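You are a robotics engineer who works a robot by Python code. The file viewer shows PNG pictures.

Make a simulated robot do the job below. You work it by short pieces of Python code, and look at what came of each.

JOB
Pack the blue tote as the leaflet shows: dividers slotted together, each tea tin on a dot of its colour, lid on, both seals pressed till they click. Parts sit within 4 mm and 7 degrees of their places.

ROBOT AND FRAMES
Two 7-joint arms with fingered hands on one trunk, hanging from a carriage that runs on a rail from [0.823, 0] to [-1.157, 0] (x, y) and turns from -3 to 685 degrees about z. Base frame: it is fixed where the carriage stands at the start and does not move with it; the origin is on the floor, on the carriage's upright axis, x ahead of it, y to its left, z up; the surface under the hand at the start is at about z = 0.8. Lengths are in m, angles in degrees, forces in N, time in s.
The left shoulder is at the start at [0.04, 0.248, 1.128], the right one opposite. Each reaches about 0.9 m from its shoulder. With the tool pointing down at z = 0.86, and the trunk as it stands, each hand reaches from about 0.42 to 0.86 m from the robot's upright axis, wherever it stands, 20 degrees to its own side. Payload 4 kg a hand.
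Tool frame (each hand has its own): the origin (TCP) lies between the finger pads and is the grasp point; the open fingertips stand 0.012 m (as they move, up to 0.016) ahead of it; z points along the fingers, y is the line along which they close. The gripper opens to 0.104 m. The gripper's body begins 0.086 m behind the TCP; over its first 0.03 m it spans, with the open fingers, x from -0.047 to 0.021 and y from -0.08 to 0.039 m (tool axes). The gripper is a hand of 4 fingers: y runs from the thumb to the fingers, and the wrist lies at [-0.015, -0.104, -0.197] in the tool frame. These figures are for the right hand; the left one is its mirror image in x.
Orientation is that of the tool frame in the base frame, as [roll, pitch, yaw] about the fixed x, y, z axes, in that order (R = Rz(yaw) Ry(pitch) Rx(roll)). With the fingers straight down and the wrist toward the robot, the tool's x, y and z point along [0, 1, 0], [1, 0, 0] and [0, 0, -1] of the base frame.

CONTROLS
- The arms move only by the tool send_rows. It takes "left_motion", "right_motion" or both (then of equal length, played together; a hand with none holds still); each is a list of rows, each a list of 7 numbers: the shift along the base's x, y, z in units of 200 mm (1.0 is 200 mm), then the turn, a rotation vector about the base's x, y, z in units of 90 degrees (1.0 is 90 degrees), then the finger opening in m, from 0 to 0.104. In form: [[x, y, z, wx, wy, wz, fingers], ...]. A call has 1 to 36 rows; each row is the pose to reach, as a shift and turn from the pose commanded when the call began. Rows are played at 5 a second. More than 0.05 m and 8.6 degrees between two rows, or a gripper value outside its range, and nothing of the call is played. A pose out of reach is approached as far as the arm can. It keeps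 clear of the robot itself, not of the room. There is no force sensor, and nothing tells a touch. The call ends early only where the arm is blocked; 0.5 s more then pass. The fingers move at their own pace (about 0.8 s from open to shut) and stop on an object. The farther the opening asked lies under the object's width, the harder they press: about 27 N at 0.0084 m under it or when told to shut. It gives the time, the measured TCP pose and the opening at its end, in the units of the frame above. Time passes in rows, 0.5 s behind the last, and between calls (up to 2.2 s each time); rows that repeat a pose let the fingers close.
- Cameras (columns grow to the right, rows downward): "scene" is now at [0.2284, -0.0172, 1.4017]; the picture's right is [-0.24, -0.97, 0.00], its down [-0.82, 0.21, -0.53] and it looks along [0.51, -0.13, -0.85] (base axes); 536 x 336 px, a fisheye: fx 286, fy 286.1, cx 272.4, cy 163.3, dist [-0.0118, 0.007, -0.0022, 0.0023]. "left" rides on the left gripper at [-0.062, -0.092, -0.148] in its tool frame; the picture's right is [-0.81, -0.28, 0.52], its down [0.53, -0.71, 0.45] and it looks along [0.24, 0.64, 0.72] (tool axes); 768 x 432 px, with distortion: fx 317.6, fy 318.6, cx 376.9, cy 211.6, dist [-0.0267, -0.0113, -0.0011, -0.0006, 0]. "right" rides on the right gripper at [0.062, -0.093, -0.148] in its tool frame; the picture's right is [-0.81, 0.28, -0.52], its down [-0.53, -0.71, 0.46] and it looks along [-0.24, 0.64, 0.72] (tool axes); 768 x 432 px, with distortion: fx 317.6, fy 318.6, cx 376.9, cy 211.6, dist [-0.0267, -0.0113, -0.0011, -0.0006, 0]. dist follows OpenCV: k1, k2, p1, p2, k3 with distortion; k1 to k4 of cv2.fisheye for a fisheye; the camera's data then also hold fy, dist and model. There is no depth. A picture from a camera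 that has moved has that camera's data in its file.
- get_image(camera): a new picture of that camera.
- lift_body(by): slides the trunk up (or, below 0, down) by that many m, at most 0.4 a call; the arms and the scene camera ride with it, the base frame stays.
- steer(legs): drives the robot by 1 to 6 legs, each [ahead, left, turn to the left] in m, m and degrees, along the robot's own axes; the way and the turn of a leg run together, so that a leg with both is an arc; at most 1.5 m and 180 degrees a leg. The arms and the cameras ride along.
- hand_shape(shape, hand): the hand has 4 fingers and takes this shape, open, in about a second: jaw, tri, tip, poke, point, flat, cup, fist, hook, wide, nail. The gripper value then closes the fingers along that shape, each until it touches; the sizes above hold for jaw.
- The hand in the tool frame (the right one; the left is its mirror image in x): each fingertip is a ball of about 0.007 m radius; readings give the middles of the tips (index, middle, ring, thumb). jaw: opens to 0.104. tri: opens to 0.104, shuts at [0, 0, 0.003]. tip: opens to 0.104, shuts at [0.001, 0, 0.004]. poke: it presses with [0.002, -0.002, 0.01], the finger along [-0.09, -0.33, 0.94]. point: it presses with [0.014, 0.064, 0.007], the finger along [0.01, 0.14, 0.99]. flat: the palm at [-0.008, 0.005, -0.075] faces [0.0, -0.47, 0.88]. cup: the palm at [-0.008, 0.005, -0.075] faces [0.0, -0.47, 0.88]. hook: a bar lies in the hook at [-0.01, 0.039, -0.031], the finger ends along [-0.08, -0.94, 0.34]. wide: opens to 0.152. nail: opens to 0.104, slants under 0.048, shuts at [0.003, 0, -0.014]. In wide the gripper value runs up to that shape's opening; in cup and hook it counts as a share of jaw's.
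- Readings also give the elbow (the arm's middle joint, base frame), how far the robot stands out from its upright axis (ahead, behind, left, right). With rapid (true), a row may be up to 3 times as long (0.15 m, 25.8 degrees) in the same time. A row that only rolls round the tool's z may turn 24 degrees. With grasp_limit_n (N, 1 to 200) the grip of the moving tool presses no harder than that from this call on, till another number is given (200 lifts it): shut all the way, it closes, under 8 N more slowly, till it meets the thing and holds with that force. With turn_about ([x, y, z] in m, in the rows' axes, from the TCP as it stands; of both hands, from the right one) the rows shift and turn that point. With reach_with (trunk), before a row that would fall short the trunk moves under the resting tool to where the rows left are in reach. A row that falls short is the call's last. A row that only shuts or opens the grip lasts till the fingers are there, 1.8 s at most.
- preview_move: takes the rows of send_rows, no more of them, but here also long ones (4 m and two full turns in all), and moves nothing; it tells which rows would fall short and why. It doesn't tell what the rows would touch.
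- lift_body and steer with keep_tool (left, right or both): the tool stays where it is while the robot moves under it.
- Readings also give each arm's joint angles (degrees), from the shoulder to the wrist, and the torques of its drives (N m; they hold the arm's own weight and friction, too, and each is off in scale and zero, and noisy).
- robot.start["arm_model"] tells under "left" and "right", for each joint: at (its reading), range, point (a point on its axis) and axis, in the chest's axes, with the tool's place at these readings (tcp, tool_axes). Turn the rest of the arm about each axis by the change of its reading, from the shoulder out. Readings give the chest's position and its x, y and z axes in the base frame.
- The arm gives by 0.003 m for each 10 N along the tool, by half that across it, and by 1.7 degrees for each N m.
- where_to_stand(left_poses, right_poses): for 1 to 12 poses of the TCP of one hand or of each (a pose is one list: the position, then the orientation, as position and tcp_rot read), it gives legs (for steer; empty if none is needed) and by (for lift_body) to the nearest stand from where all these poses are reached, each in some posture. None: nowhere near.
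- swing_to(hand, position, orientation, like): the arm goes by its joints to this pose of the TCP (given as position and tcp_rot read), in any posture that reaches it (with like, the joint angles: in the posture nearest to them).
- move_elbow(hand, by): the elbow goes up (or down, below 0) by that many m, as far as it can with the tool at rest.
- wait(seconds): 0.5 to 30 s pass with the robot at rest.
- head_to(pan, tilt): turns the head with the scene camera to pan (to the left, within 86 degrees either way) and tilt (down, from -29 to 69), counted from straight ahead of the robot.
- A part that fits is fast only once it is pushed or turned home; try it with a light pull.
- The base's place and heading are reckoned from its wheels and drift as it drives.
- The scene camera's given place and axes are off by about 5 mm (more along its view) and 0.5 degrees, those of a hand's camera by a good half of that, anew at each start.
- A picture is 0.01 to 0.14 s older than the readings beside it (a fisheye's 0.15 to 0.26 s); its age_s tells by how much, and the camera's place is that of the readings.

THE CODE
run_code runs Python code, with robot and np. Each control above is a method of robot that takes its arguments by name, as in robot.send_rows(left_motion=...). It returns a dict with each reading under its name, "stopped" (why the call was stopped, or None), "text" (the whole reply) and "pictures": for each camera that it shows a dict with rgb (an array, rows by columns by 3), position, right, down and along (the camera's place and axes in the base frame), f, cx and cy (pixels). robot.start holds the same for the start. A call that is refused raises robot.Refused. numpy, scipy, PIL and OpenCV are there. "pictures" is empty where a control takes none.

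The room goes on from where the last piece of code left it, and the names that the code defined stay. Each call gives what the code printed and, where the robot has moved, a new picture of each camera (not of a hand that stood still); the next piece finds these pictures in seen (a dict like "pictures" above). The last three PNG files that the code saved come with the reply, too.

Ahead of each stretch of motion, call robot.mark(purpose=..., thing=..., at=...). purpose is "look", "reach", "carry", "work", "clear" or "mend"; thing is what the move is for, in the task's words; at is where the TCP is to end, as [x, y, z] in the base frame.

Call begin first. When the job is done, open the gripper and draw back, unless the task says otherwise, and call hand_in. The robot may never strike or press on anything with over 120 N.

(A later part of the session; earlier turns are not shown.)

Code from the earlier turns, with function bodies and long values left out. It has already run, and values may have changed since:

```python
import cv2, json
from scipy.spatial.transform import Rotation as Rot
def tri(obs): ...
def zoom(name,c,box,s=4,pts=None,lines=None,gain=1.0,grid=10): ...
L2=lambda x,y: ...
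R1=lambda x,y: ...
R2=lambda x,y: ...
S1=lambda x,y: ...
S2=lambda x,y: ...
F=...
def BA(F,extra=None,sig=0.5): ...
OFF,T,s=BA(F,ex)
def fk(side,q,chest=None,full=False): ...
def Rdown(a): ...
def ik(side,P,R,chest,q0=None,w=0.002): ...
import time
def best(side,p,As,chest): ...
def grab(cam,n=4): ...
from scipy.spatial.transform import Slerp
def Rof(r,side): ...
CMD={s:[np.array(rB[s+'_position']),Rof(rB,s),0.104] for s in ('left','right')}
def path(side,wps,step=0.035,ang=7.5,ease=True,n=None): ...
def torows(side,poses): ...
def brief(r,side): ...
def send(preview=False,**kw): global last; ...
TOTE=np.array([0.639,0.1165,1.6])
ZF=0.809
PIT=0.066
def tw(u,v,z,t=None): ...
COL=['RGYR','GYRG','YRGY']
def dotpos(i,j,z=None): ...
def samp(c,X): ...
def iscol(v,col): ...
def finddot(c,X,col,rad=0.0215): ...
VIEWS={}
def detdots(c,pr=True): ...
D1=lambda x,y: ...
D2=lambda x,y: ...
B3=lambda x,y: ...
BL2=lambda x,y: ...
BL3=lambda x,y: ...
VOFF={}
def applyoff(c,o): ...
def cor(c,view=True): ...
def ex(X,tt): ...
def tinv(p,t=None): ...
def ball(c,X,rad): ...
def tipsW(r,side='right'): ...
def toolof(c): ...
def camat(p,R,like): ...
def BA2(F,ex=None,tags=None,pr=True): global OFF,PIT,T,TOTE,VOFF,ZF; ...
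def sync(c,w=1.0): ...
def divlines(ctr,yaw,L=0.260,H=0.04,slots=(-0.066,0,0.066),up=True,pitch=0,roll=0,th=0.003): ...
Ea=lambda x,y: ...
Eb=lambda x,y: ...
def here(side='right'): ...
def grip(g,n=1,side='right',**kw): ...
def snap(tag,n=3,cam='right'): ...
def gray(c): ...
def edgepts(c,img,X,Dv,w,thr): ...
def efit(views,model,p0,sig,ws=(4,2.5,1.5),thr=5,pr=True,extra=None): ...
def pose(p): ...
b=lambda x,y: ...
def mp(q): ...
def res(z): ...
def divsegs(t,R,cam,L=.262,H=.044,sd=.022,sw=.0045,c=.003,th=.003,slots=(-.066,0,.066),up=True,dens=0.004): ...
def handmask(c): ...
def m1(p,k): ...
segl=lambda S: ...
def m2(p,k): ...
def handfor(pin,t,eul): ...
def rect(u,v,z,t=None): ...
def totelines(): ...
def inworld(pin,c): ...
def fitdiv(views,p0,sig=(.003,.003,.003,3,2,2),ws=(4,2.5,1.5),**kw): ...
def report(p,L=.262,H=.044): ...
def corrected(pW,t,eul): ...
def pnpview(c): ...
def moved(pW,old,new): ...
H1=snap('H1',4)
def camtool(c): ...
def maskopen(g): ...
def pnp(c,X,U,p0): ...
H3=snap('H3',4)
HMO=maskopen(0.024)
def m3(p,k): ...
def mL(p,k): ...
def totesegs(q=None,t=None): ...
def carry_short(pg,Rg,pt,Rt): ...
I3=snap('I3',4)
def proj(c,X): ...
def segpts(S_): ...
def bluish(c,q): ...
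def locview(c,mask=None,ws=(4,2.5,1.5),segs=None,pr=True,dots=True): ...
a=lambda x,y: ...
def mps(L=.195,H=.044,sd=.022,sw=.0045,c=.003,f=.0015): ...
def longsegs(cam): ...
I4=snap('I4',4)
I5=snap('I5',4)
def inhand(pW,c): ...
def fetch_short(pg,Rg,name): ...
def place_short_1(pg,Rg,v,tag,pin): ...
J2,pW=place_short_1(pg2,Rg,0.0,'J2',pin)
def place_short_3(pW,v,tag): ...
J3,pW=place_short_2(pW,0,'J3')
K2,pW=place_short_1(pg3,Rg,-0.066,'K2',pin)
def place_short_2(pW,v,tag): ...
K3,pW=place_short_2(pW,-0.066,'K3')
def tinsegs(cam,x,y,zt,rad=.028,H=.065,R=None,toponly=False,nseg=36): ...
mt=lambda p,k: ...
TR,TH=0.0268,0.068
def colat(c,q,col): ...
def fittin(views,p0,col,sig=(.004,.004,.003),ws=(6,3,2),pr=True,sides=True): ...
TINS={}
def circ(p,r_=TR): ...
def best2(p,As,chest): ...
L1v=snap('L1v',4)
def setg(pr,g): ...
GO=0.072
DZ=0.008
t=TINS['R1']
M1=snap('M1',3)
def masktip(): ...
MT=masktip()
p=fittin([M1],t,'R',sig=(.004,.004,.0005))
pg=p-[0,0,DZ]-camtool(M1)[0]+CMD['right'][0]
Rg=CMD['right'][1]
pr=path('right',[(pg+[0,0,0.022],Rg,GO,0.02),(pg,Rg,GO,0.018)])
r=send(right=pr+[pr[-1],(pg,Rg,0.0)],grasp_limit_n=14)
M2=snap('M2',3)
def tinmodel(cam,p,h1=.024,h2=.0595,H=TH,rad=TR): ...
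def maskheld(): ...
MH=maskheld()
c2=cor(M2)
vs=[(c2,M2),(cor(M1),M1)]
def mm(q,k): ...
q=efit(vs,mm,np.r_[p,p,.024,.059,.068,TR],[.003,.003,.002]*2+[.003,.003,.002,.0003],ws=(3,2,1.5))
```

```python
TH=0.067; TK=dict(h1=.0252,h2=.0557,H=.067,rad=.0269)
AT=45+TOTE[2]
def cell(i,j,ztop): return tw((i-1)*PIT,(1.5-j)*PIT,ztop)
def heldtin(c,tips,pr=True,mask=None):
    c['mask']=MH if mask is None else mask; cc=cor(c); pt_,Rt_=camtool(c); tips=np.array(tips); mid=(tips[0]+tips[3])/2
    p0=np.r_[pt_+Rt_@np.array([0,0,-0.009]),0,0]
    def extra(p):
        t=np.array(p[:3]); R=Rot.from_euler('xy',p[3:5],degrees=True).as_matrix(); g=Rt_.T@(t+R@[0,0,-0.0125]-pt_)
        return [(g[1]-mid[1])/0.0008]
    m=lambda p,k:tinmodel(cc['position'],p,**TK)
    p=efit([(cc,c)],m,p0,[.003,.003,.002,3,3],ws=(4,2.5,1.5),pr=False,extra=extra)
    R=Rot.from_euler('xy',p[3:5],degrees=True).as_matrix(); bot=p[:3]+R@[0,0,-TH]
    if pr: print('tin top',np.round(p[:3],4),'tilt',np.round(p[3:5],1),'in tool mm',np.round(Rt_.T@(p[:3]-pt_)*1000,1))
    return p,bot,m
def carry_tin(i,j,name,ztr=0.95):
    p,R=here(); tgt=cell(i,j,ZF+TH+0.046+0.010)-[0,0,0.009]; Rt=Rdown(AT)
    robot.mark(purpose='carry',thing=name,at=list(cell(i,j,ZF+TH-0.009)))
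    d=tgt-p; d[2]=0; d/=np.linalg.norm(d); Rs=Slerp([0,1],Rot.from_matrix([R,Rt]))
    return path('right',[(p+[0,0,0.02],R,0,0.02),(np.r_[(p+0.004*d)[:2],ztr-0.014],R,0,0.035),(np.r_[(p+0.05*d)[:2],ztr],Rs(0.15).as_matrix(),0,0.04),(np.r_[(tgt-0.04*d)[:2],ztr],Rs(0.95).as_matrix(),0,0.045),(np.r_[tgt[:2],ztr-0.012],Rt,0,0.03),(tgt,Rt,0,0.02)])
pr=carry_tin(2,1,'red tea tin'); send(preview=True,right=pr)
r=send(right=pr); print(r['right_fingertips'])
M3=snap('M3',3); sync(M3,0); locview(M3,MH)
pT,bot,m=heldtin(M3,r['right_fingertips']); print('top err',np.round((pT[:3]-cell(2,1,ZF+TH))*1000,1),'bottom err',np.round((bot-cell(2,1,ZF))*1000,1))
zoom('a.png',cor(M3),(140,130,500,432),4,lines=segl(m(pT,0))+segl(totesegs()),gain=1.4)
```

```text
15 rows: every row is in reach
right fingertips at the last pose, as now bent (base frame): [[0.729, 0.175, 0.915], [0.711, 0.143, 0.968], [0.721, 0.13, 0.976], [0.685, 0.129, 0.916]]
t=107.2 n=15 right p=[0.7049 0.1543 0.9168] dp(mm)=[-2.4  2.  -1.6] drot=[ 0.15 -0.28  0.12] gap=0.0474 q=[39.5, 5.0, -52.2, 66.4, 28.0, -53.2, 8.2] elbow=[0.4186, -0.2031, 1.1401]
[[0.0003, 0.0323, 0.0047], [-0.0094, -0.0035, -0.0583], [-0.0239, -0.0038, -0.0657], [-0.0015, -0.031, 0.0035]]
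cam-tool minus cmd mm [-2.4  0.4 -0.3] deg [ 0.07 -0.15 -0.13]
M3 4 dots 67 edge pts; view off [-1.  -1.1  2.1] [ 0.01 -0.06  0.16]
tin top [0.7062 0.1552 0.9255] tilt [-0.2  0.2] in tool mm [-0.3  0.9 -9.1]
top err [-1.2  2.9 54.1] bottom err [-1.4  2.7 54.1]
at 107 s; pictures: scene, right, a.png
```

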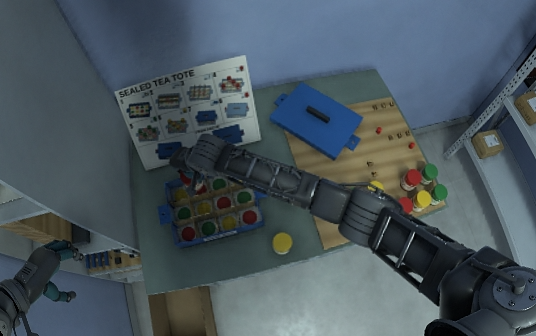

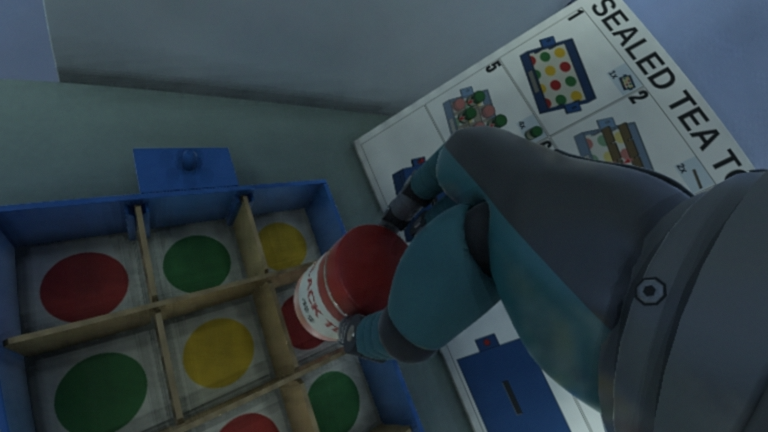

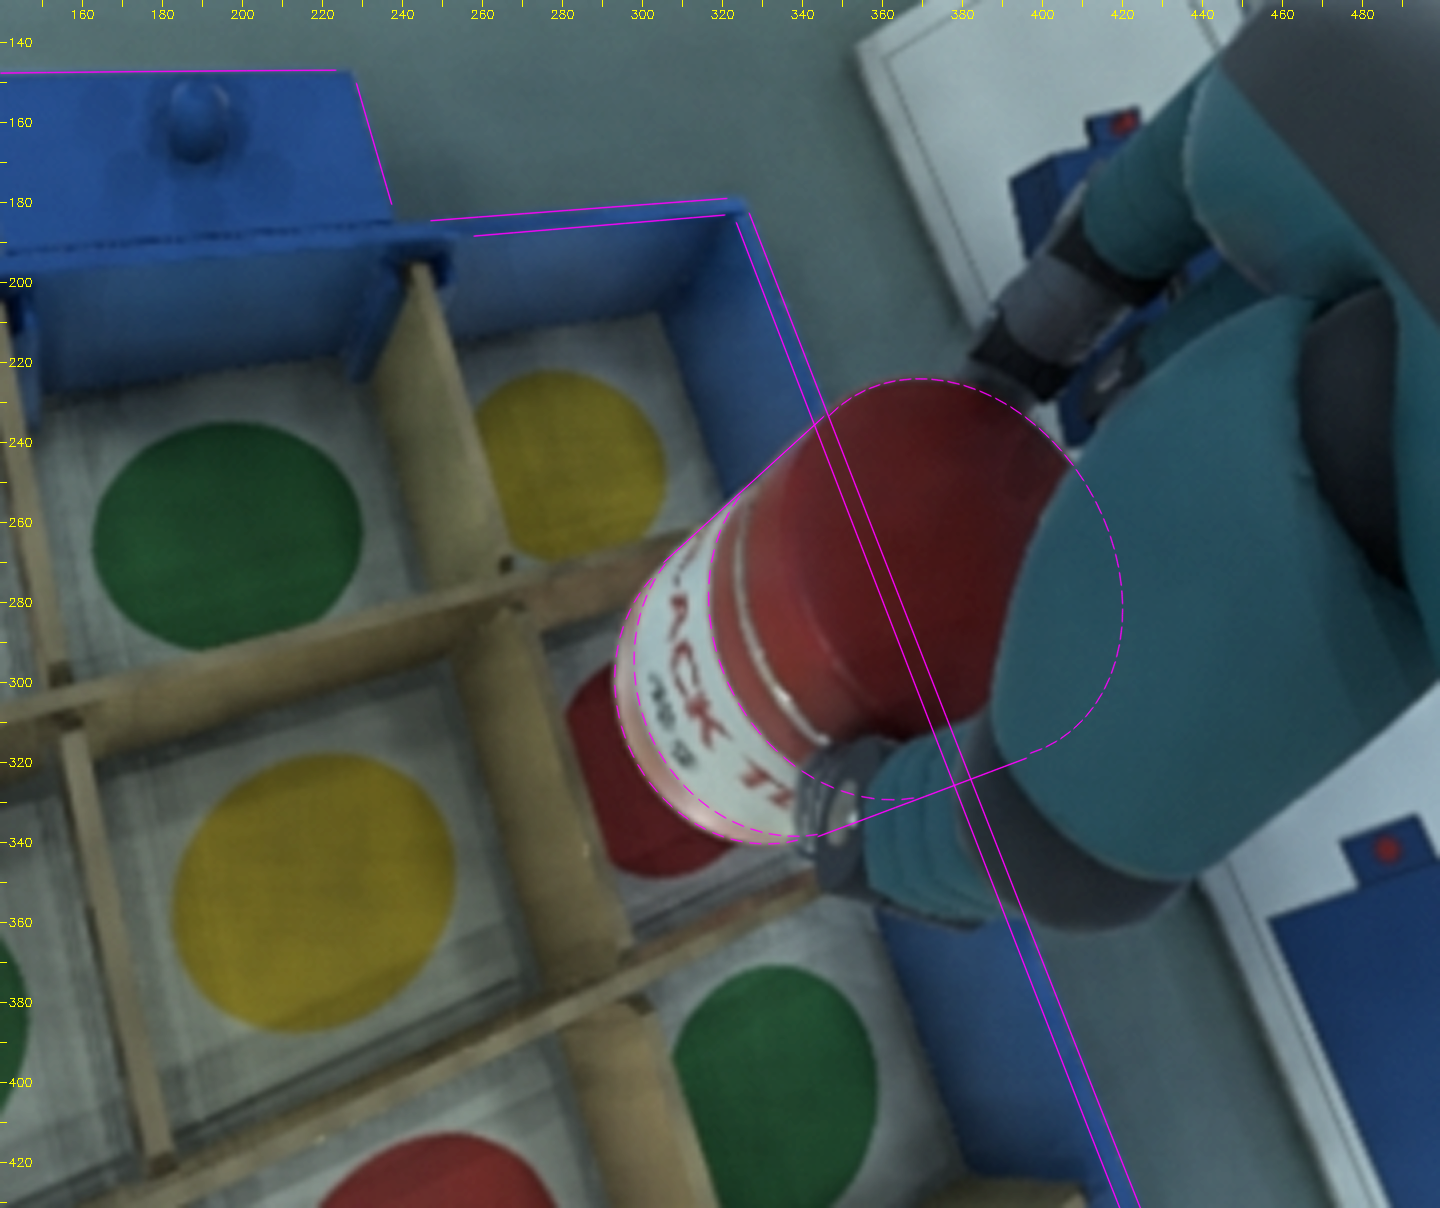

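```python
for c in (H3,I3,I4,I5,J2,J3,K2,K3,L1v,M3): VIEWS[c['tag']]=c
import copy
sv=copy.deepcopy((OFF,VOFF,T,TOTE,ZF,PIT))
t0=time.time(); BA2(F,ex); print(time.time()-t0)
locview(M3,MH); pT,bot,m=heldtin(M3,r['right_fingertips']); print('top err',np.round((pT[:3]-cell(2,1,ZF+TH))*1000,1),'bottom err',np.round((bot-cell(2,1,ZF))*1000,1))
```

```text
scene [ 4.6  2.4 -3.3] [-0.65 -0.06  0.14] sd [1.3 1.6 1. ]
left [ 0.3 -3.3  3.7] [0.06 0.11 0.23] sd [0.8 0.7 0.8]
right [ 1.4 -1.5  6.8] [-0.28 -0.04 -0.14] sd [0.5 0.5 0.5]
TOTE [0.6427 0.1168 1.6465] 0.8048560033600943 0.0660137421106136 sd [0.0002 0.0002 0.0011 0.0007 0.0001] cost 129.20846295713946
As [0.4 0.2 0.3] [-0.   -0.03  0.02]; Al [-0.4 -0.4  1. ] [-0.08 -0.01 -0.09]; Ar [0.3 0.5 0.2] [-0.01 -0.07 -0.02]; Bs [ 0.1 -0.   0.1] [ 0.    0.03 -0.02]; Bl [0.3 0.5 0.1] [-0.06  0.05  0.04]; Br [ 0.3 -0.1 -0.3] [-0.02  0.03  0.04]; Ds [-0.  -0.  -0.1] [ 0.   -0.02 -0.02]; Dl [-0.2 -0.5  0. ] [ 0.12 -0.04 -0.01]; Dr [0.4 0.5 0.1] [-0.04  0.07 -0.05]; Cs [-0.6  0.3 -0.4] [-0.04  0.    0.08]; E1 [-0.7 -0.3 -0.3] [ 0.04 -0.05 -0.01]; G1 [ 0.8  0.  -0.4] [ 0.03  0.   -0.12]; G2 [ 0.4 -0.4  0.3] [ 0.04  0.03 -0.01]; G2l [ 0.  -0.1 -0.1] [-0.   -0.01  0.01]; H2 [-0.2  0.4 -0.4] [-0.05 -0.04  0.01]; H2l [-0.   0.  -0.1] [0.01 0.   0.01]; G4 [ 0.2  0.1 -0.1] [ 0.02 -0.01 -0.09]; H3 [-0.2 -0.5  0.1] [ 0.06 -0.02 -0.  ]; I3 [-0.9 -0.4 -0.1] [ 0.03 -0.07  0.05]; I4 [ 0.3  0.5 -0.1] [-0.04  0.02 -0.02]; I5 [-0.5  0.2 -0.1] [-0.02 -0.03  0.01]; J2 [-0.3  0.5  0.4] [-0.04 -0.02  0.01]; J3 [ 0.  -0.5 -0.3] [0.02 0.   0.04]; K2 [-0.  -0.1 -0.3] [-0.01  0.01  0.03]; K3 [1.2 0.5 0.3] [-0.05  0.1  -0.  ]; L1v [0.2 0.  0.4] [0.01 0.05 0.01]; M3 [-0.6 -0.7  1.7] [ 0.03 -0.02  0.08]; 
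5.088758707046509
M3 4 dots 67 edge pts; view off [-0.5 -0.8  1.5] [ 0.03 -0.03  0.11]
tin top [0.7066 0.1546 0.9261] tilt [-0.1  0.2] in tool mm [-0.6  1.1 -9.1]
top err [-1.2  2.9 54.3] bottom err [-1.4  2.7 54.3]
at 107 s; pictures: none, as the robot has not moved
```

```python
def lower_tin(i,j,pT,bot,name):
    p,R=here(); e=(pT[:3]+bot)/2-cell(i,j,ZF+TH/2); tgt=p-e+[0,0,0.0002]
    robot.mark(purpose='carry',thing=name,at=list(tgt))
    return path('right',[(np.r_[tgt[:2],p[2]-0.007],R,0,0.008),(tgt+[0,0,0.008],R,0,0.02),(tgt,R,0,0.009)])
r=send(right=lower_tin(2,1,pT,bot,'red tea tin')); print(r['right_fingertips'])
M4=snap('M4',3); locview(M4,MH)
pT,bot,m=heldtin(M4,r['right_fingertips']); print('top err',np.round((pT[:3]-cell(2,1,ZF+TH))*1000,1),'bottom err',np.round((bot-cell(2,1,ZF))*1000,1))
zoom('a.png',cor(M4),(200,130,500,400),5,lines=segl(m(pT,0)),gain=1.4)
```

```text
t=108.5 n=5 right p=[0.7086 0.1513 0.8642] dp(mm)=[-0.   1.8 -0.1] drot=[ 0.15 -0.28  0.12] gap=0.0476 q=[38.6, 2.4, -52.7, 56.5, 28.5, -44.9, 4.7] elbow=[0.4144, -0.1911, 1.1358]
[[0.001, 0.0314, 0.0038], [-0.0094, -0.0035, -0.0583], [-0.0239, -0.0038, -0.0657], [-0.0001, -0.031, 0.0034]]
M4 4 dots 64 edge pts; view off [ 0.7 -0.7  0.3] [ 0.09 -0.04  0.14]
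tin top [0.7087 0.1505 0.8737] tilt [0.8 0.6] in tool mm [-0.2  0.5 -9.6]
top err [ 0.9 -1.2  1.8] bottom err [ 0.2 -0.2  1.8]
at 109 s; pictures: scene, right, a.png
```

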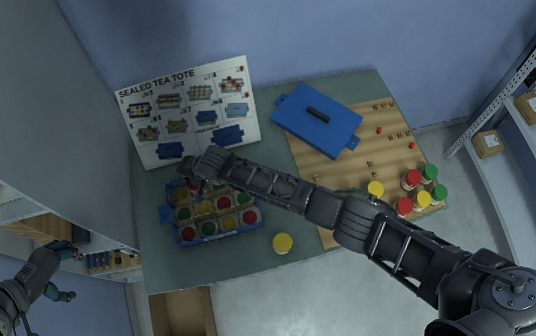

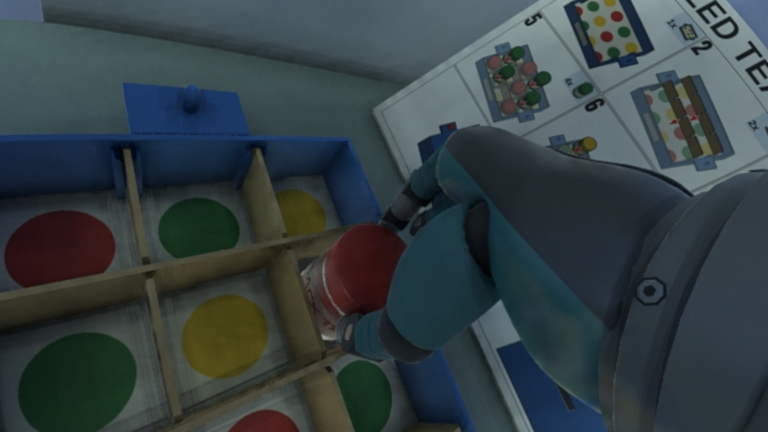

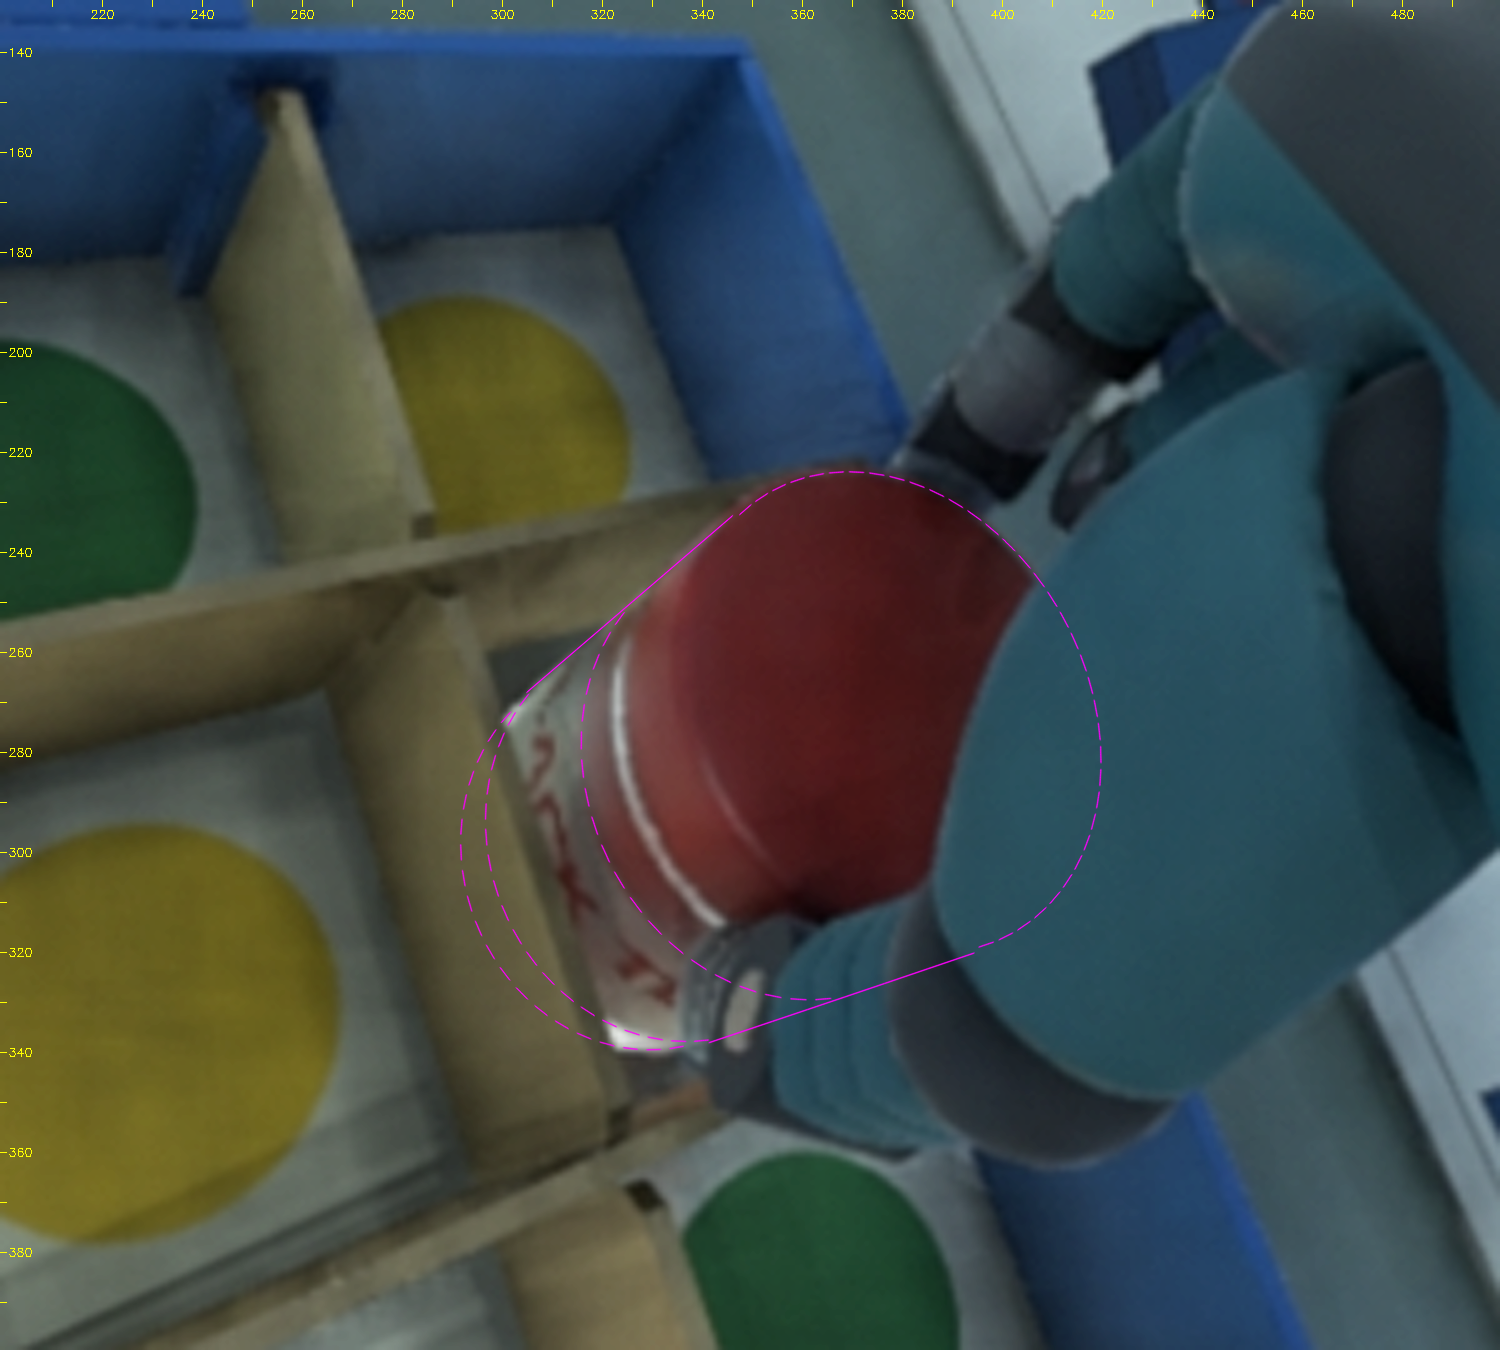

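```python
NAME={'R':'red tea tin','G':'green tea tin','Y':'yellow tea tin'}; PLACED={(2,1):'R'}; PICS={}
def go_tin(k,a=None,prev=None):
    t=TINS[k]; pg=t-[0,0,DZ]; Rg=Rdown(AT if a is None else a); p,R=here()
    robot.mark(purpose='clear',thing=prev,at=list(p+[0,0,0.03]))
    send(right=[(p,R,GO),(p+[0,0,0.008],R,GO),(p+[0,0,0.028],R,GO)])
    c0=snap(k+'z',2); PICS[k+'z']=c0
    robot.mark(purpose='reach',thing=NAME[k[0]],at=list(pg))
    p,R=here(); d=pg-p; d[2]=0; d/=np.linalg.norm(d); Rs=Slerp([0,1],Rot.from_matrix([R,Rg]))
    pr=path('right',[(np.r_[(p+0.03*d)[:2],0.916],Rs(0.1).as_matrix(),GO,0.035),(np.r_[(pg-0.04*d)[:2],0.92],Rs(0.95).as_matrix(),GO,0.045),(np.r_[pg[:2],0.905],Rg,GO,0.025)])
    r=send(right=pr); assert not r['stopped']
    c=snap(k+'a',3); c['mask']=MT; PICS[k+'a']=c
    p=fittin([c],t,k[0],sig=(.004,.004,.0005)); d=p-camtool(c)[0]; print('tin-tool mm',np.round(d*1000,1))
    zoom('a.png',cor(c),(200,180,500,432),3,lines=[circ(p)],gain=1.3)
    return d
def grasp_tin(k,d):
    assert np.hypot(d[0],d[1])<0.007
    p,Rg=here(); pg=p+d-[0,0,DZ]
    pr=path('right',[(pg+[0,0,0.024],Rg,GO,0.016),(pg,Rg,GO,0.016)])
    r=send(right=pr+[(pg,Rg,0.0)] if False else pr+[pr[-1],(pg,Rg,0.0)],grasp_limit_n=14); tips=np.array(r['right_fingertips']); print(tips[[0,3]])
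    assert not r['stopped'] and 0.058<tips[0,1]-tips[3,1]<0.069
def bring_tin(k,i,j):
    assert COL[i][j]==k[0] and (i,j) not in PLACED
    r=send(right=carry_tin(i,j,NAME[k[0]])); assert not r['stopped']; tips=np.array(r['right_fingertips']); print(tips[[0,3]])
    assert 0.058<tips[0,1]-tips[3,1]<0.069
    c=snap(k+'b',3); PICS[k+'b']=c; locview(c,MH); pT,bot,m=heldtin(c,tips)
    print('top err',np.round((pT[:3]-cell(i,j,ZF+TH))*1000,1),'bottom err',np.round((bot-cell(i,j,ZF))*1000,1))
    zoom('b.png',cor(c),(100,100,540,432),2.5,lines=segl(m(pT,0))+segl(totesegs()),gain=1.4)
    return pT,bot
def set_tin(k,i,j,pT,bot):
    e=(pT[:3]+bot)/2-cell(i,j,ZF+TH/2); assert np.hypot(e[0],e[1])<0.007 and np.hypot(*pT[3:5])<2.5 and 0.049<e[2]<0.062
    r=send(right=lower_tin(i,j,pT,bot,NAME[k[0]])); assert not r['stopped']
    c=snap(k+'c',3); PICS[k+'c']=c; locview(c,MH); pT,bot,m=heldtin(c,r['right_fingertips'])
    print('SET top err',np.round((pT[:3]-cell(i,j,ZF+TH))*1000,1),'bottom err',np.round((bot-cell(i,j,ZF))*1000,1)); PLACED[(i,j)]=k[0]
d=go_tin('R2',prev='red tea tin'); grasp_tin('R2',d); pT,bot=bring_tin('R2',0,0)
c0=PICS['R2z']; c0['mask']=MT; locview(c0,MT); p=fittin([c0],cell(2,1,ZF+TH),'R',sig=(.004,.004,.0005)); print('R1 err',(p-cell(2,1,ZF+TH))*1000)
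```

```text
t=110.2 n=3 right p=[0.7068 0.1486 0.8918] dp(mm)=[-1.8 -0.9 -0.5] drot=[ 0.01 -0.28 -0.08] gap=0.0734 q=[38.4, 4.5, -52.1, 62.9, 27.9, -49.6, 6.5] elbow=[0.4156, -0.2021, 1.1357]
t=113.4 n=14 right p=[ 0.4639 -0.2763  0.9055] dp(mm)=[0.6 1.3 0.5] drot=[ 0.22 -0.21 -0.08] gap=0.0734 q=[-21.1, 94.1, -37.9, 125.7, -7.3, -12.1, 69.2] elbow=[0.2811, -0.5549, 1.3703]
R [ 0.4654 -0.2776  0.8749] n [20] res 0.16
tin-tool mm [  1.3  -0.4 -31. ]
t=116.2 n=6 right p=[ 0.4645 -0.276   0.866 ] dp(mm)=[-0.1  2.  -0. ] drot=[ 0.08 -0.21 -0.08] gap=0.0474 q=[-20.8, 85.0, -38.1, 119.4, 5.9, -11.5, 49.6] elbow=[0.2633, -0.5514, 1.3283]
[[ 0.0005  0.0297  0.0034]
 [-0.0003 -0.0327  0.0034]]
t=120.5 n=17 right p=[0.5746 0.214  0.9196] dp(mm)=[0.7 0.1 0.7] drot=[ 0.01 -0.28 -0.08] gap=0.0473 q=[26.5, 0.4, -55.3, 83.1, 9.3, -62.9, 20.8] elbow=[0.3546, -0.1879, 1.0973]
[[ 0.0005  0.0297  0.0034]
 [-0.0003 -0.0327  0.0034]]
R2b 0 dots 48 edge pts; view off [ 0.2 -0.5 -0.5] [0.03 0.03 0.05]
tin top [0.5746 0.2137 0.9265] tilt [ 0.1 -0.1] in tool mm [-0.9 -0.6 -7.9]
top err [ 0.7 -0.2 54.6] bottom err [ 0.8  0.  54.6]
R2z 1 dots 68 edge pts; view off [ 0.8  0.5 -0.6] [0.01 0.02 0.14]
R [0.7088 0.1505 0.8717] n [17] res 0.65
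R1 err [ 1.0576 -1.1789 -0.1459]
at 120 s; pictures: scene, right, a.png, b.png
```

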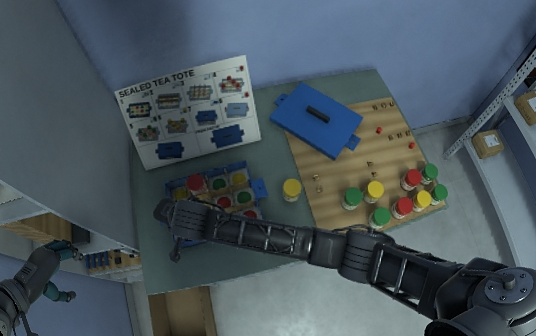

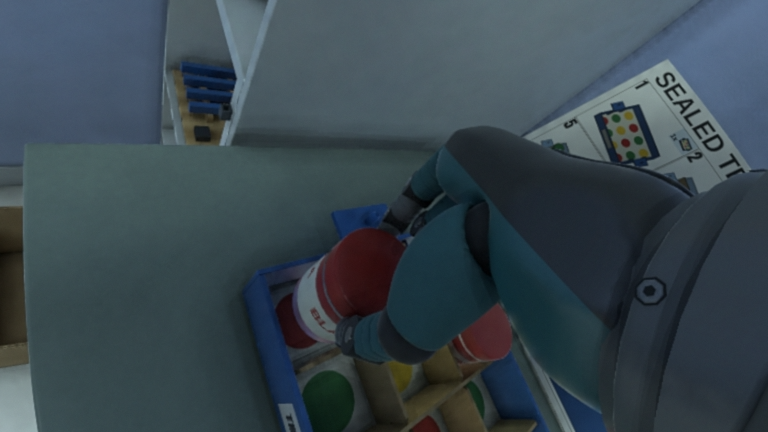

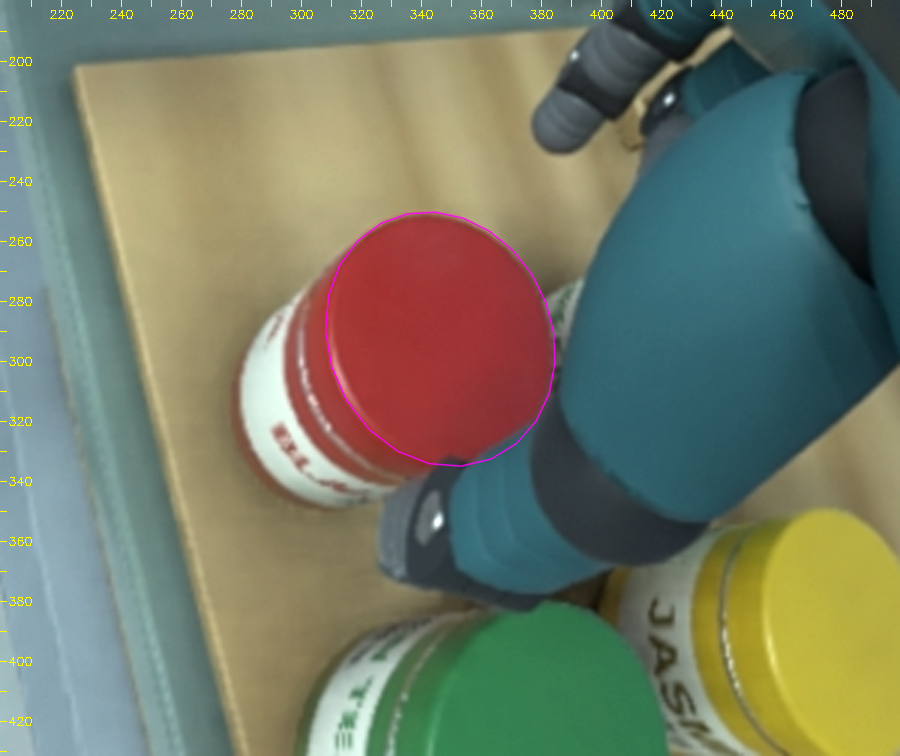

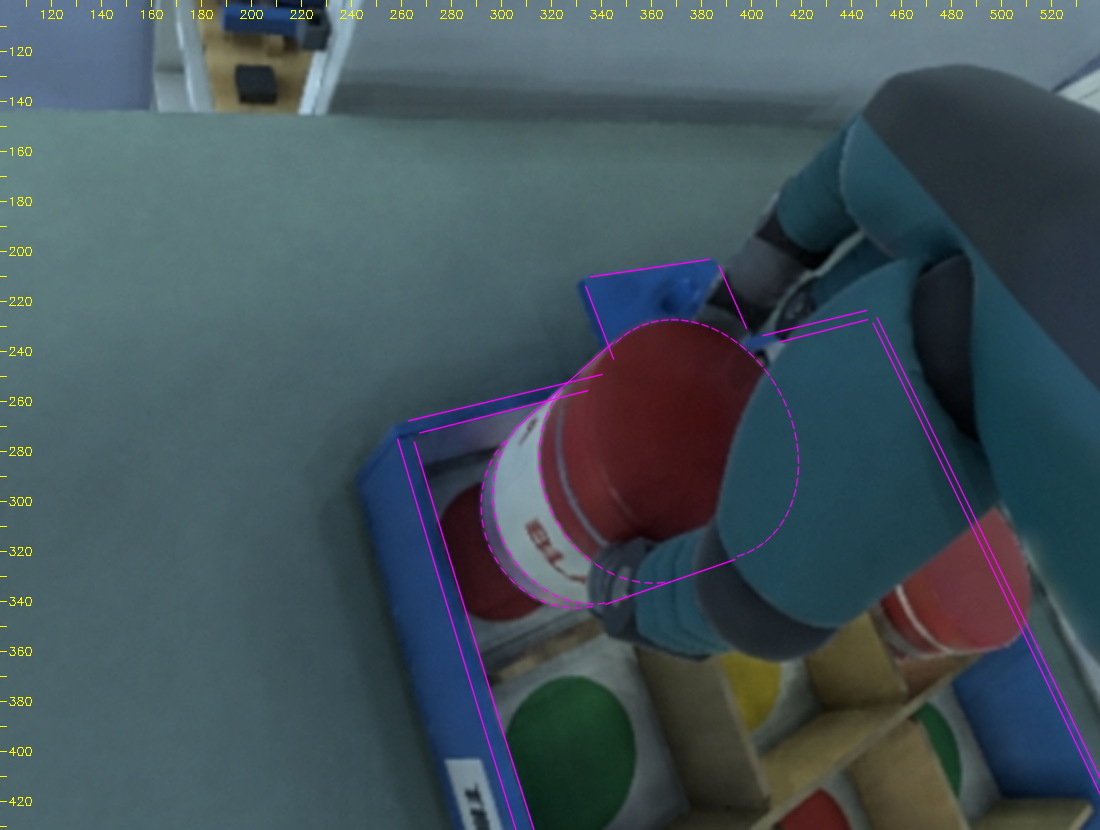

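```python
set_tin('R2',0,0,pT,bot)
d=go_tin('R3',prev='red tea tin'); grasp_tin('R3',d); pT,bot=bring_tin('R3',1,2)
```

```text
t=121.7 n=5 right p=[0.5727 0.2155 0.8638] dp(mm)=[-0.4  1.5 -0.6] drot=[ 0.01 -0.28 -0.08] gap=0.0473 q=[25.6, -0.3, -57.3, 74.9, 8.0, -54.5, 21.9] elbow=[0.3466, -0.1835, 1.0906]
R2c 0 dots 38 edge pts; view off [-0.3 -1.4 -0.1] [ 0.02 -0.    0.03]
tin top [0.5721 0.2136 0.8735] tilt [ 0.4 -0.1] in tool mm [-0.9 -0.9 -8.2]
SET top err [-1.8 -0.3  1.6] bottom err [-1.7  0.2  1.6]
t=123.4 n=3 right p=[0.5744 0.2144 0.8934] dp(mm)=[1.3 0.4 1. ] drot=[ 0.   -0.14 -0.18] gap=0.0728 q=[26.1, 0.4, -56.5, 79.5, 8.8, -58.9, 21.6] elbow=[0.352, -0.1879, 1.0945]
t=127.6 n=19 right p=[ 0.4618 -0.4456  0.9058] dp(mm)=[0.6 0.2 0.8] drot=[ 0.21 -0.06 -0.08] gap=0.0728 q=[41.4, 103.0, -101.3, 107.4, -0.1, 16.7, 56.6] elbow=[0.2241, -0.5589, 1.4068]
R [ 0.4629 -0.4449  0.8747] n [21] res 0.15
tin-tool mm [  1.5   2.  -32. ]
t=130.4 n=6 right p=[ 0.4635 -0.4438  0.8649] dp(mm)=[ 0.9  0.  -0.1] drot=[ 0.07 -0.07 -0.08] gap=0.0474 q=[47.4, 96.4, -110.5, 101.5, 11.5, 16.2, 44.5] elbow=[0.2454, -0.5611, 1.3757]
[[ 0.      0.0297  0.0039]
 [ 0.0002 -0.0334  0.004 ]]
t=135.9 n=18 right p=[0.6439 0.0836 0.917 ] dp(mm)=[ 0.2 -0.2 -1.9] drot=[ 0.07 -0.07 -0.08] gap=0.0457 q=[25.9, 17.0, -47.2, 90.5, 24.2, -59.6, 9.6] elbow=[0.369, -0.283, 1.1025]
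[[ 0.      0.0297  0.0039]
 [ 0.0002 -0.0334  0.004 ]]
R3b 1 dots 103 edge pts; view off [0.2 0.6 1.5] [ 0.02 -0.02  0.18]
tin top [0.6443 0.0824 0.9281] tilt [ 0.6 -0. ] in tool mm [ -0.5  -1.  -10.1]
top err [ 0.6 -1.4 56.2] bottom err [ 0.6 -0.8 56.2]
at 136 s; pictures: scene, right, a.png, b.png
```

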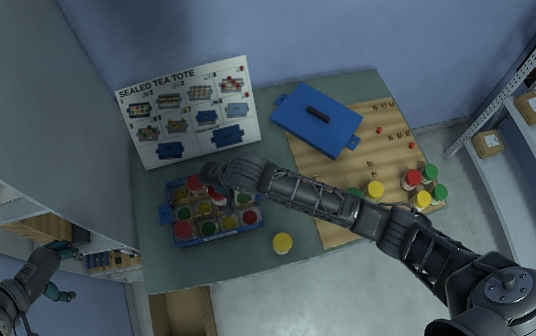

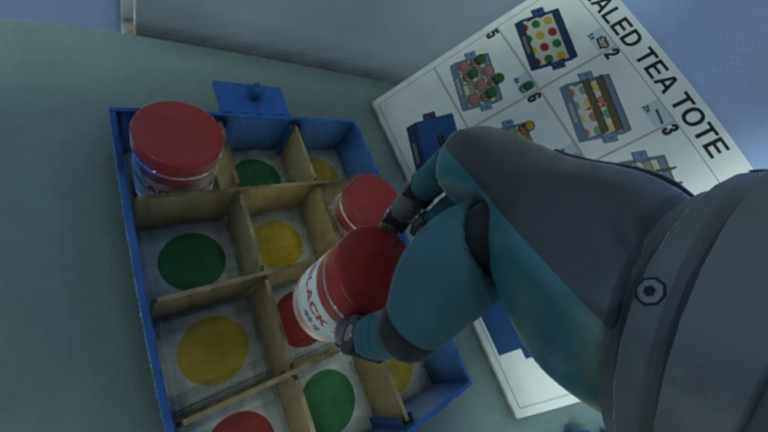

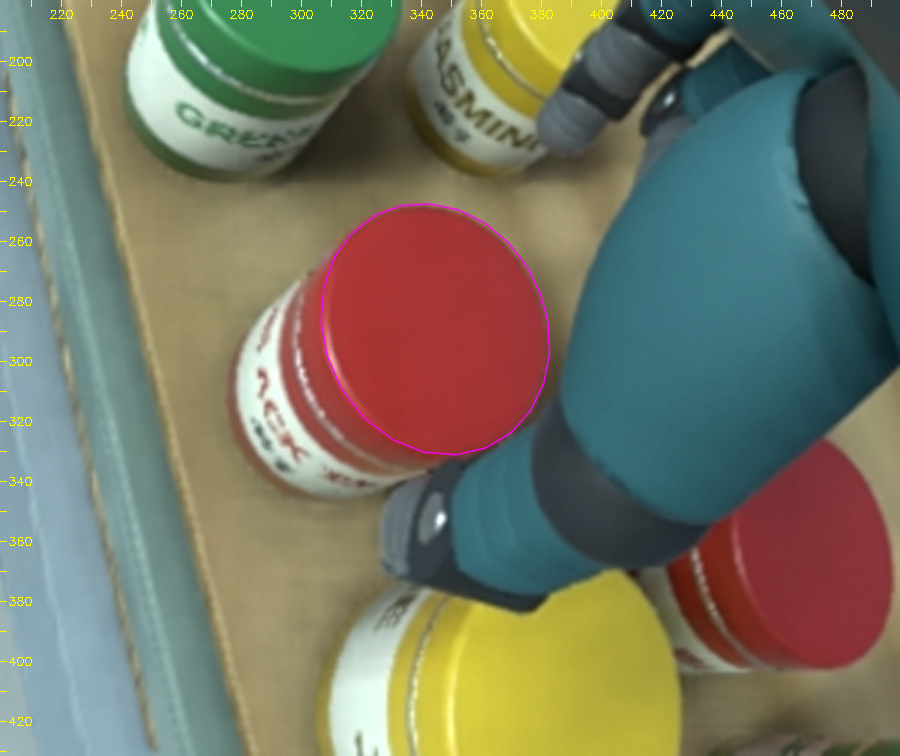

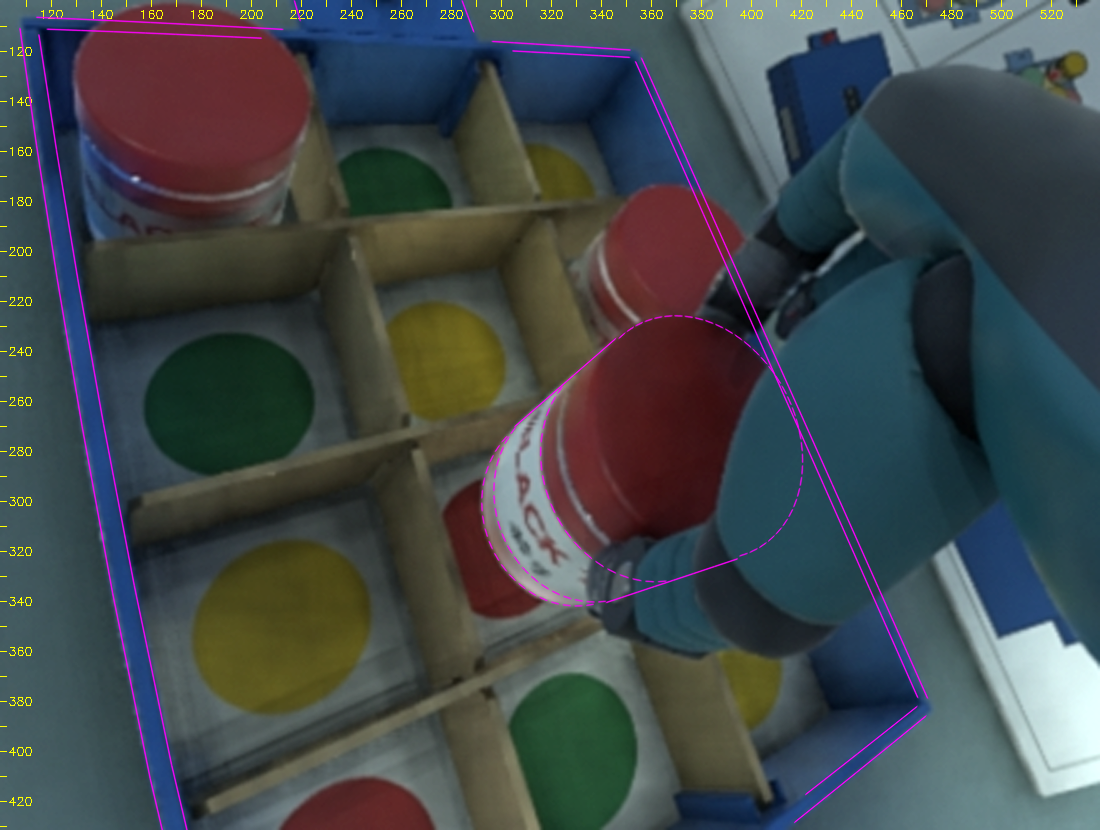

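```python
set_tin('R3',1,2,pT,bot)
d=go_tin('R4',prev='red tea tin'); grasp_tin('R4',d); pT,bot=bring_tin('R4',0,3)
def checkplaced(cs):
    for (i,j),col in PLACED.items():
        p=fittin(cs,cell(i,j,ZF+TH+.0005),col,sig=(.003,.003,.0005),ws=(4,2.5,2),pr=False,sides=False); print((i,j),col,np.round(tinv(p)[:2]*1000-[(i-1)*66,(1.5-j)*66],1),end='; ')
    print()
checkplaced([PICS['R3b'],PICS['R4b']])
```

```text
t=137.2 n=5 right p=[0.6432 0.0859 0.8622] dp(mm)=[ 0.1  1.  -0.6] drot=[ 0.07 -0.07 -0.08] gap=0.0457 q=[24.2, 15.0, -48.5, 82.3, 22.7, -51.6, 8.0] elbow=[0.3593, -0.273, 1.0955]
R3c 1 dots 91 edge pts; view off [0.4 0.5 0.8] [-0.02 -0.03  0.14]
tin top [0.6427 0.0843 0.8721] tilt [ 1.  -0.9] in tool mm [-0.3 -1.  -9.8]
SET top err [-0.9  0.5  0.3] bottom err [0.1 1.7 0.3]
t=138.9 n=3 right p=[0.643  0.0835 0.8902] dp(mm)=[-0.1 -1.4 -0.6] drot=[ 0.08 -0.21 -0.08] gap=0.0747 q=[24.6, 16.1, -47.8, 86.8, 23.1, -55.7, 8.9] elbow=[0.363, -0.2761, 1.0984]
t=143.1 n=17 right p=[ 0.5389 -0.5189  0.9051] dp(mm)=[0.3 1.3 0.1] drot=[-0.21 -0.08  0.02] gap=0.0747 q=[52.4, 95.0, -103.8, 86.1, 165.1, -30.6, -106.5] elbow=[0.2533, -0.5576, 1.3697]
R [ 0.5395 -0.5199  0.875 ] n [20] res 0.14
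tin-tool mm [  1.6  -0.  -29. ]
t=144.2 n=6 right p=[ 0.5409 -0.5202  0.8832] dp(mm)=[ 0.6 -0.  15.2] drot=[-0.35 -0.08  0.02] gap=0.0747 q=[90.4, 92.9, -142.2, 82.8, 165.0, -30.6, -107.7] elbow=[0.2608, -0.5553, 1.3536]
[[-0.0007  0.0432  0.0033]
 [ 0.0001 -0.0438  0.0029]]
Traceback (most recent call last):
  File "code64", line 3, in <module>
    d=go_tin('R4',prev='red tea tin'); grasp_tin('R4',d); pT,bot=bring_tin('R4',0,3)
                                       ~~~~~~~~~^^^^^^^^
  File "code62", line 21, in grasp_tin
    assert not r['stopped'] and 0.058<tips[0,1]-tips[3,1]<0.069
           ^^^^^^^^^^^^^^^^^^^^^^^^^^^^^^^^^^^^^^^^^^^^^^^^^^^^
AssertionError
at 144 s; pictures: scene, right, a.png
```

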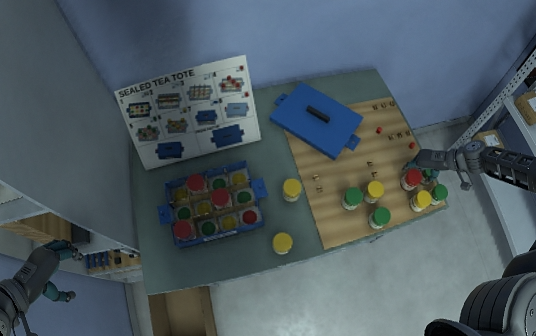

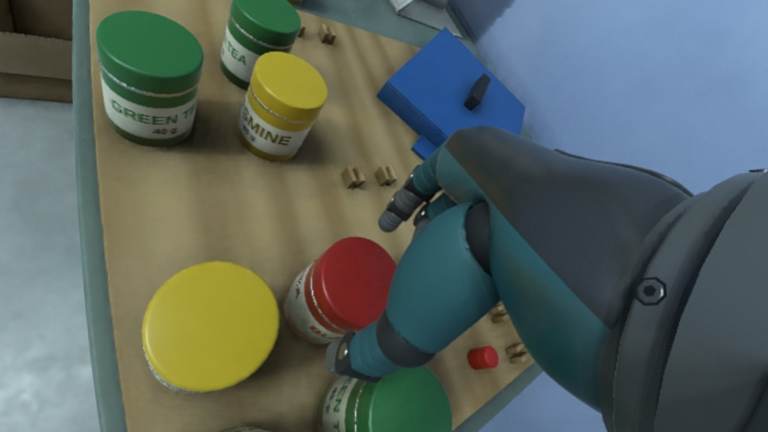

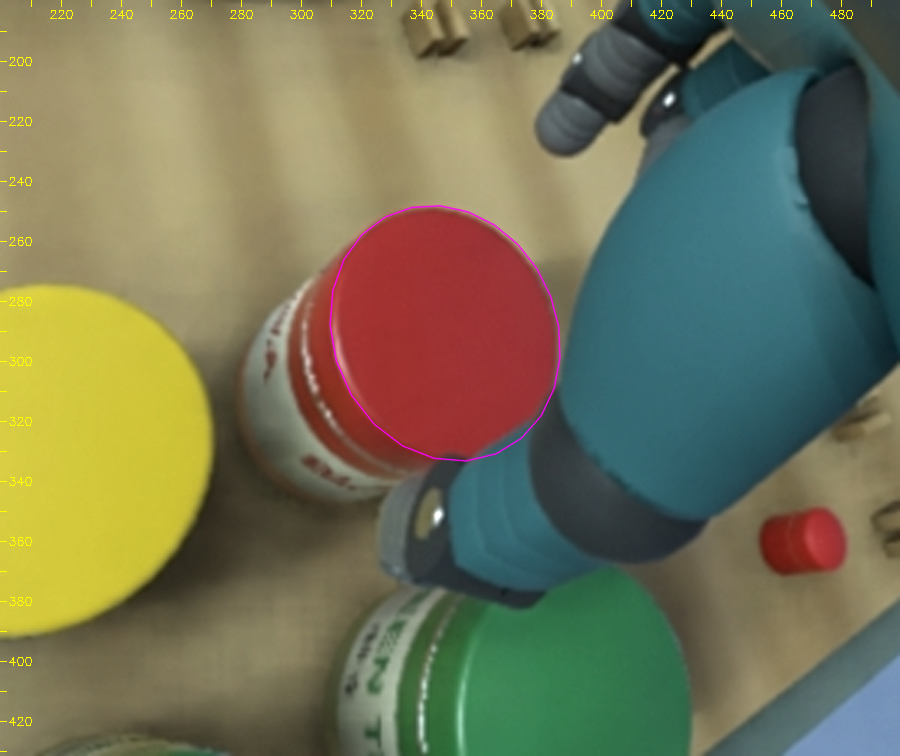

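```python
print(last['text'][:900])
N0=snap('N0',3); N0['mask']=MT; pt_,Rt_=toolof(N0); CMD['right']=[(pt_+np.array(last['right_position']))/2,Rdown(AT),GO]; print(CMD['right'][0])
p=fittin([N0],TINS['R4'],'R',sig=(.004,.004,.0005)); d=p-camtool(N0)[0]; print(d)
p0,R0=here(); pg=p0+d-[0,0,DZ]
for a in (30,-43):
    print(a); send(preview=True,right=path('right',[(p0+[0,0,0.015],R0,GO),(np.r_[pg[:2],0.9],Rdown(a),GO),(pg,Rdown(a),GO)]))
ch=(np.array(last['chest position']),9.87)
for k in ('R4','G4','G3','Y4','G2','Y3','G1','Y2','Y1'):
    o=[]
    for a in (47,20,0,-43):
        q,e,mg=ik('right',TINS[k]-[0,0,DZ],Rdown(a),ch,q0=[20,80,-40,100,30,-30,50]); o.append(f"{a}:{np.round(q).astype(int).tolist()}")
    print(k,*o)
```

```text
time_s: 144.2
left_position: [0.4308, 0.3809, 1.1685]
left_tcp_rot: [179.8, -0.1, 67.8]
left_finger_gap: 0.0605
left_shape: jaw
left_fingertips: [[-0.0063, 0.0375, 0.005], [0.0107, 0.0371, 0.0033], [0.0282, 0.0381, -0.0003], [0.0001, -0.0382, 0.003]]
left_joint angles: [51.5, 107.5, -58.2, 140.2, 89.5, -41.2, 5.3]
left_joint torques: [3.03, 6.38, 4.86, 0.21, 0.24, 0.58, 0.02]
left_elbow: [0.0165, 0.5545, 1.4358]
right_position: [0.5409, -0.5202, 0.8832]
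right_tcp_rot: [-179.8, 0.3, 136.7]
right_finger_gap: 0.0747
right_shape: tip
right_fingertips: [[-0.0007, 0.0432, 0.0033], [-0.0093, -0.0045, -0.0464], [-0.0252, -0.0067, -0.0545], [0.0001, -0.0438, 0.0029]]
right_joint angles: [90.4, 92.9, -142.2, 82.8, 165.0, -30.6, -107.7]
right_joint torques: [4.59, 0.2, 7.76, -0.87, 0.19, -0.12, 0.05]
right_elbow: [0.2608, -0.5553, 1.3536]
right hand out of reach, approached as far as the arm can: r
[ 0.54   -0.5208  0.8839]
R [ 0.5399 -0.5206  0.875 ] n [16] res 0.09
[ 0.0008  0.0008 -0.0095]
30
5 rows: right hand would fall short: row 5 (row 5: joint 3, 5 at its end (1 is at the shoulder); short by 0.011 m and 0.0 degrees; another posture of the arm reaches the last pose; with reach_with the robot looks for a place from which the rows are in reach)
right fingertips at the last pose, as now bent (base frame): [[0.579, -0.498, 0.862], [0.542, -0.529, 0.913], [0.548, -0.544, 0.921], [0.503, -0.541, 0.863]]
-43
15 rows: right hand would fall short: row 13, 14, 15 (row 13: joint 1, 5 at its end (1 is at the shoulder); short by 0.001 m and 7.0 degrees; another posture of the arm reaches the last pose; with reach_with the robot looks for a place from which the rows are in reach)
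right fingertips at the last pose, as now bent (base frame): [[0.573, -0.549, 0.862], [0.533, -0.523, 0.913], [0.519, -0.533, 0.921], [0.509, -0.489, 0.863]]
R4 47:[5, 89, -61, 80, -6, 31, 65] 20:[4, 94, -65, 91, 44, 11, 39] 0:[26, 94, -87, 98, -36, -12, 134] -43:[6, 90, -62, 106, 12, -45, 124]
G4 47:[6, 85, -60, 63, -8, 44, 64] 20:[3, 91, -65, 77, 23, 22, 60] 0:[4, 94, -67, 85, 79, 10, 21] -43:[10, 93, -69, 96, 12, -33, 124]
G3 47:[-1, 93, -70, 73, 16, 42, 43] 20:[-2, 98, -74, 85, 53, 29, 32] 0:[-1, 99, -76, 93, 92, 23, 10] -43:[23, 99, -92, 104, -5, -34, 142]
Y4 47:[0, 97, -70, 90, 22, 30, 38] 20:[0, 100, -74, 99, 76, 21, 8] 0:[29, 100, -99, 106, -57, -20, 153] -43:[14, 96, -82, 114, -2, -46, 140]
G2 47:[3, 94, -68, 114, 74, 6, -15] 20:[4, 94, -72, 120, -37, -25, 115] 0:[1, 91, -69, 124, -23, -42, 117] -43:[-11, 79, -50, 127, 0, -74, 129]
Y3 47:[-22, 85, -28, 102, 122, -12, -65] 20:[4, 88, -59, 110, -7, -16, 88] 0:[2, 86, -58, 115, -4, -34, 100] -43:[-9, 72, -38, 117, 8, -71, 113]
G1 47:[9, 82, -57, 109, 64, -12, -5] 20:[4, 81, -56, 116, 4, -28, 74] 0:[1, 77, -53, 119, 0, -46, 90] -43:[-1, 61, -44, 118, 4, -82, 110]
Y2 47:[17, 50, -49, 101, 44, -38, 4] 20:[15, 48, -51, 105, 14, -50, 48] 0:[12, 42, -49, 106, 3, -64, 67] -43:[13, 25, -44, 98, -10, -93, 95]
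Y1 47:[7, 50, -59, 120, 10, -46, 34] 20:[0, 42, -56, 121, -10, -63, 60] 0:[-3, 34, -54, 119, -19, -77, 74] -43:[-8, 12, -45, 110, -34, -100, 94]
at 144 s; pictures: scene
```

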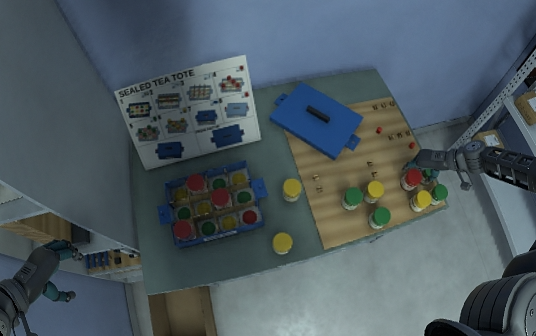

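```python
print([l for l in last['text'].split('\n') if 'out of reach' in l])
pr=carry_tin(0,3,'red tea tin',ztr=0.967); pr=[(p+[0,0,0.0],R,GO) for p,R,g in pr]
rr=send(preview=True,right=pr); print(rr.keys())
```

```text
['right hand out of reach, approached as far as the arm can: row 3 (row 3: joint 3, 5 at its end (1 is at the shoulder); short by 0.01 m and 0.0 degrees)']
20 rows: every row is in reach
right fingertips at the last pose, as now bent (base frame): [[0.61, 0.048, 0.915], [0.584, 0.008, 0.966], [0.593, -0.005, 0.974], [0.55, -0.015, 0.916]]
dict_keys(['stopped', 'text', 'every row is in reach', 'right fingertips at the last pose, as now bent (base frame)', 'pictures'])
at 144 s; pictures: scene
```

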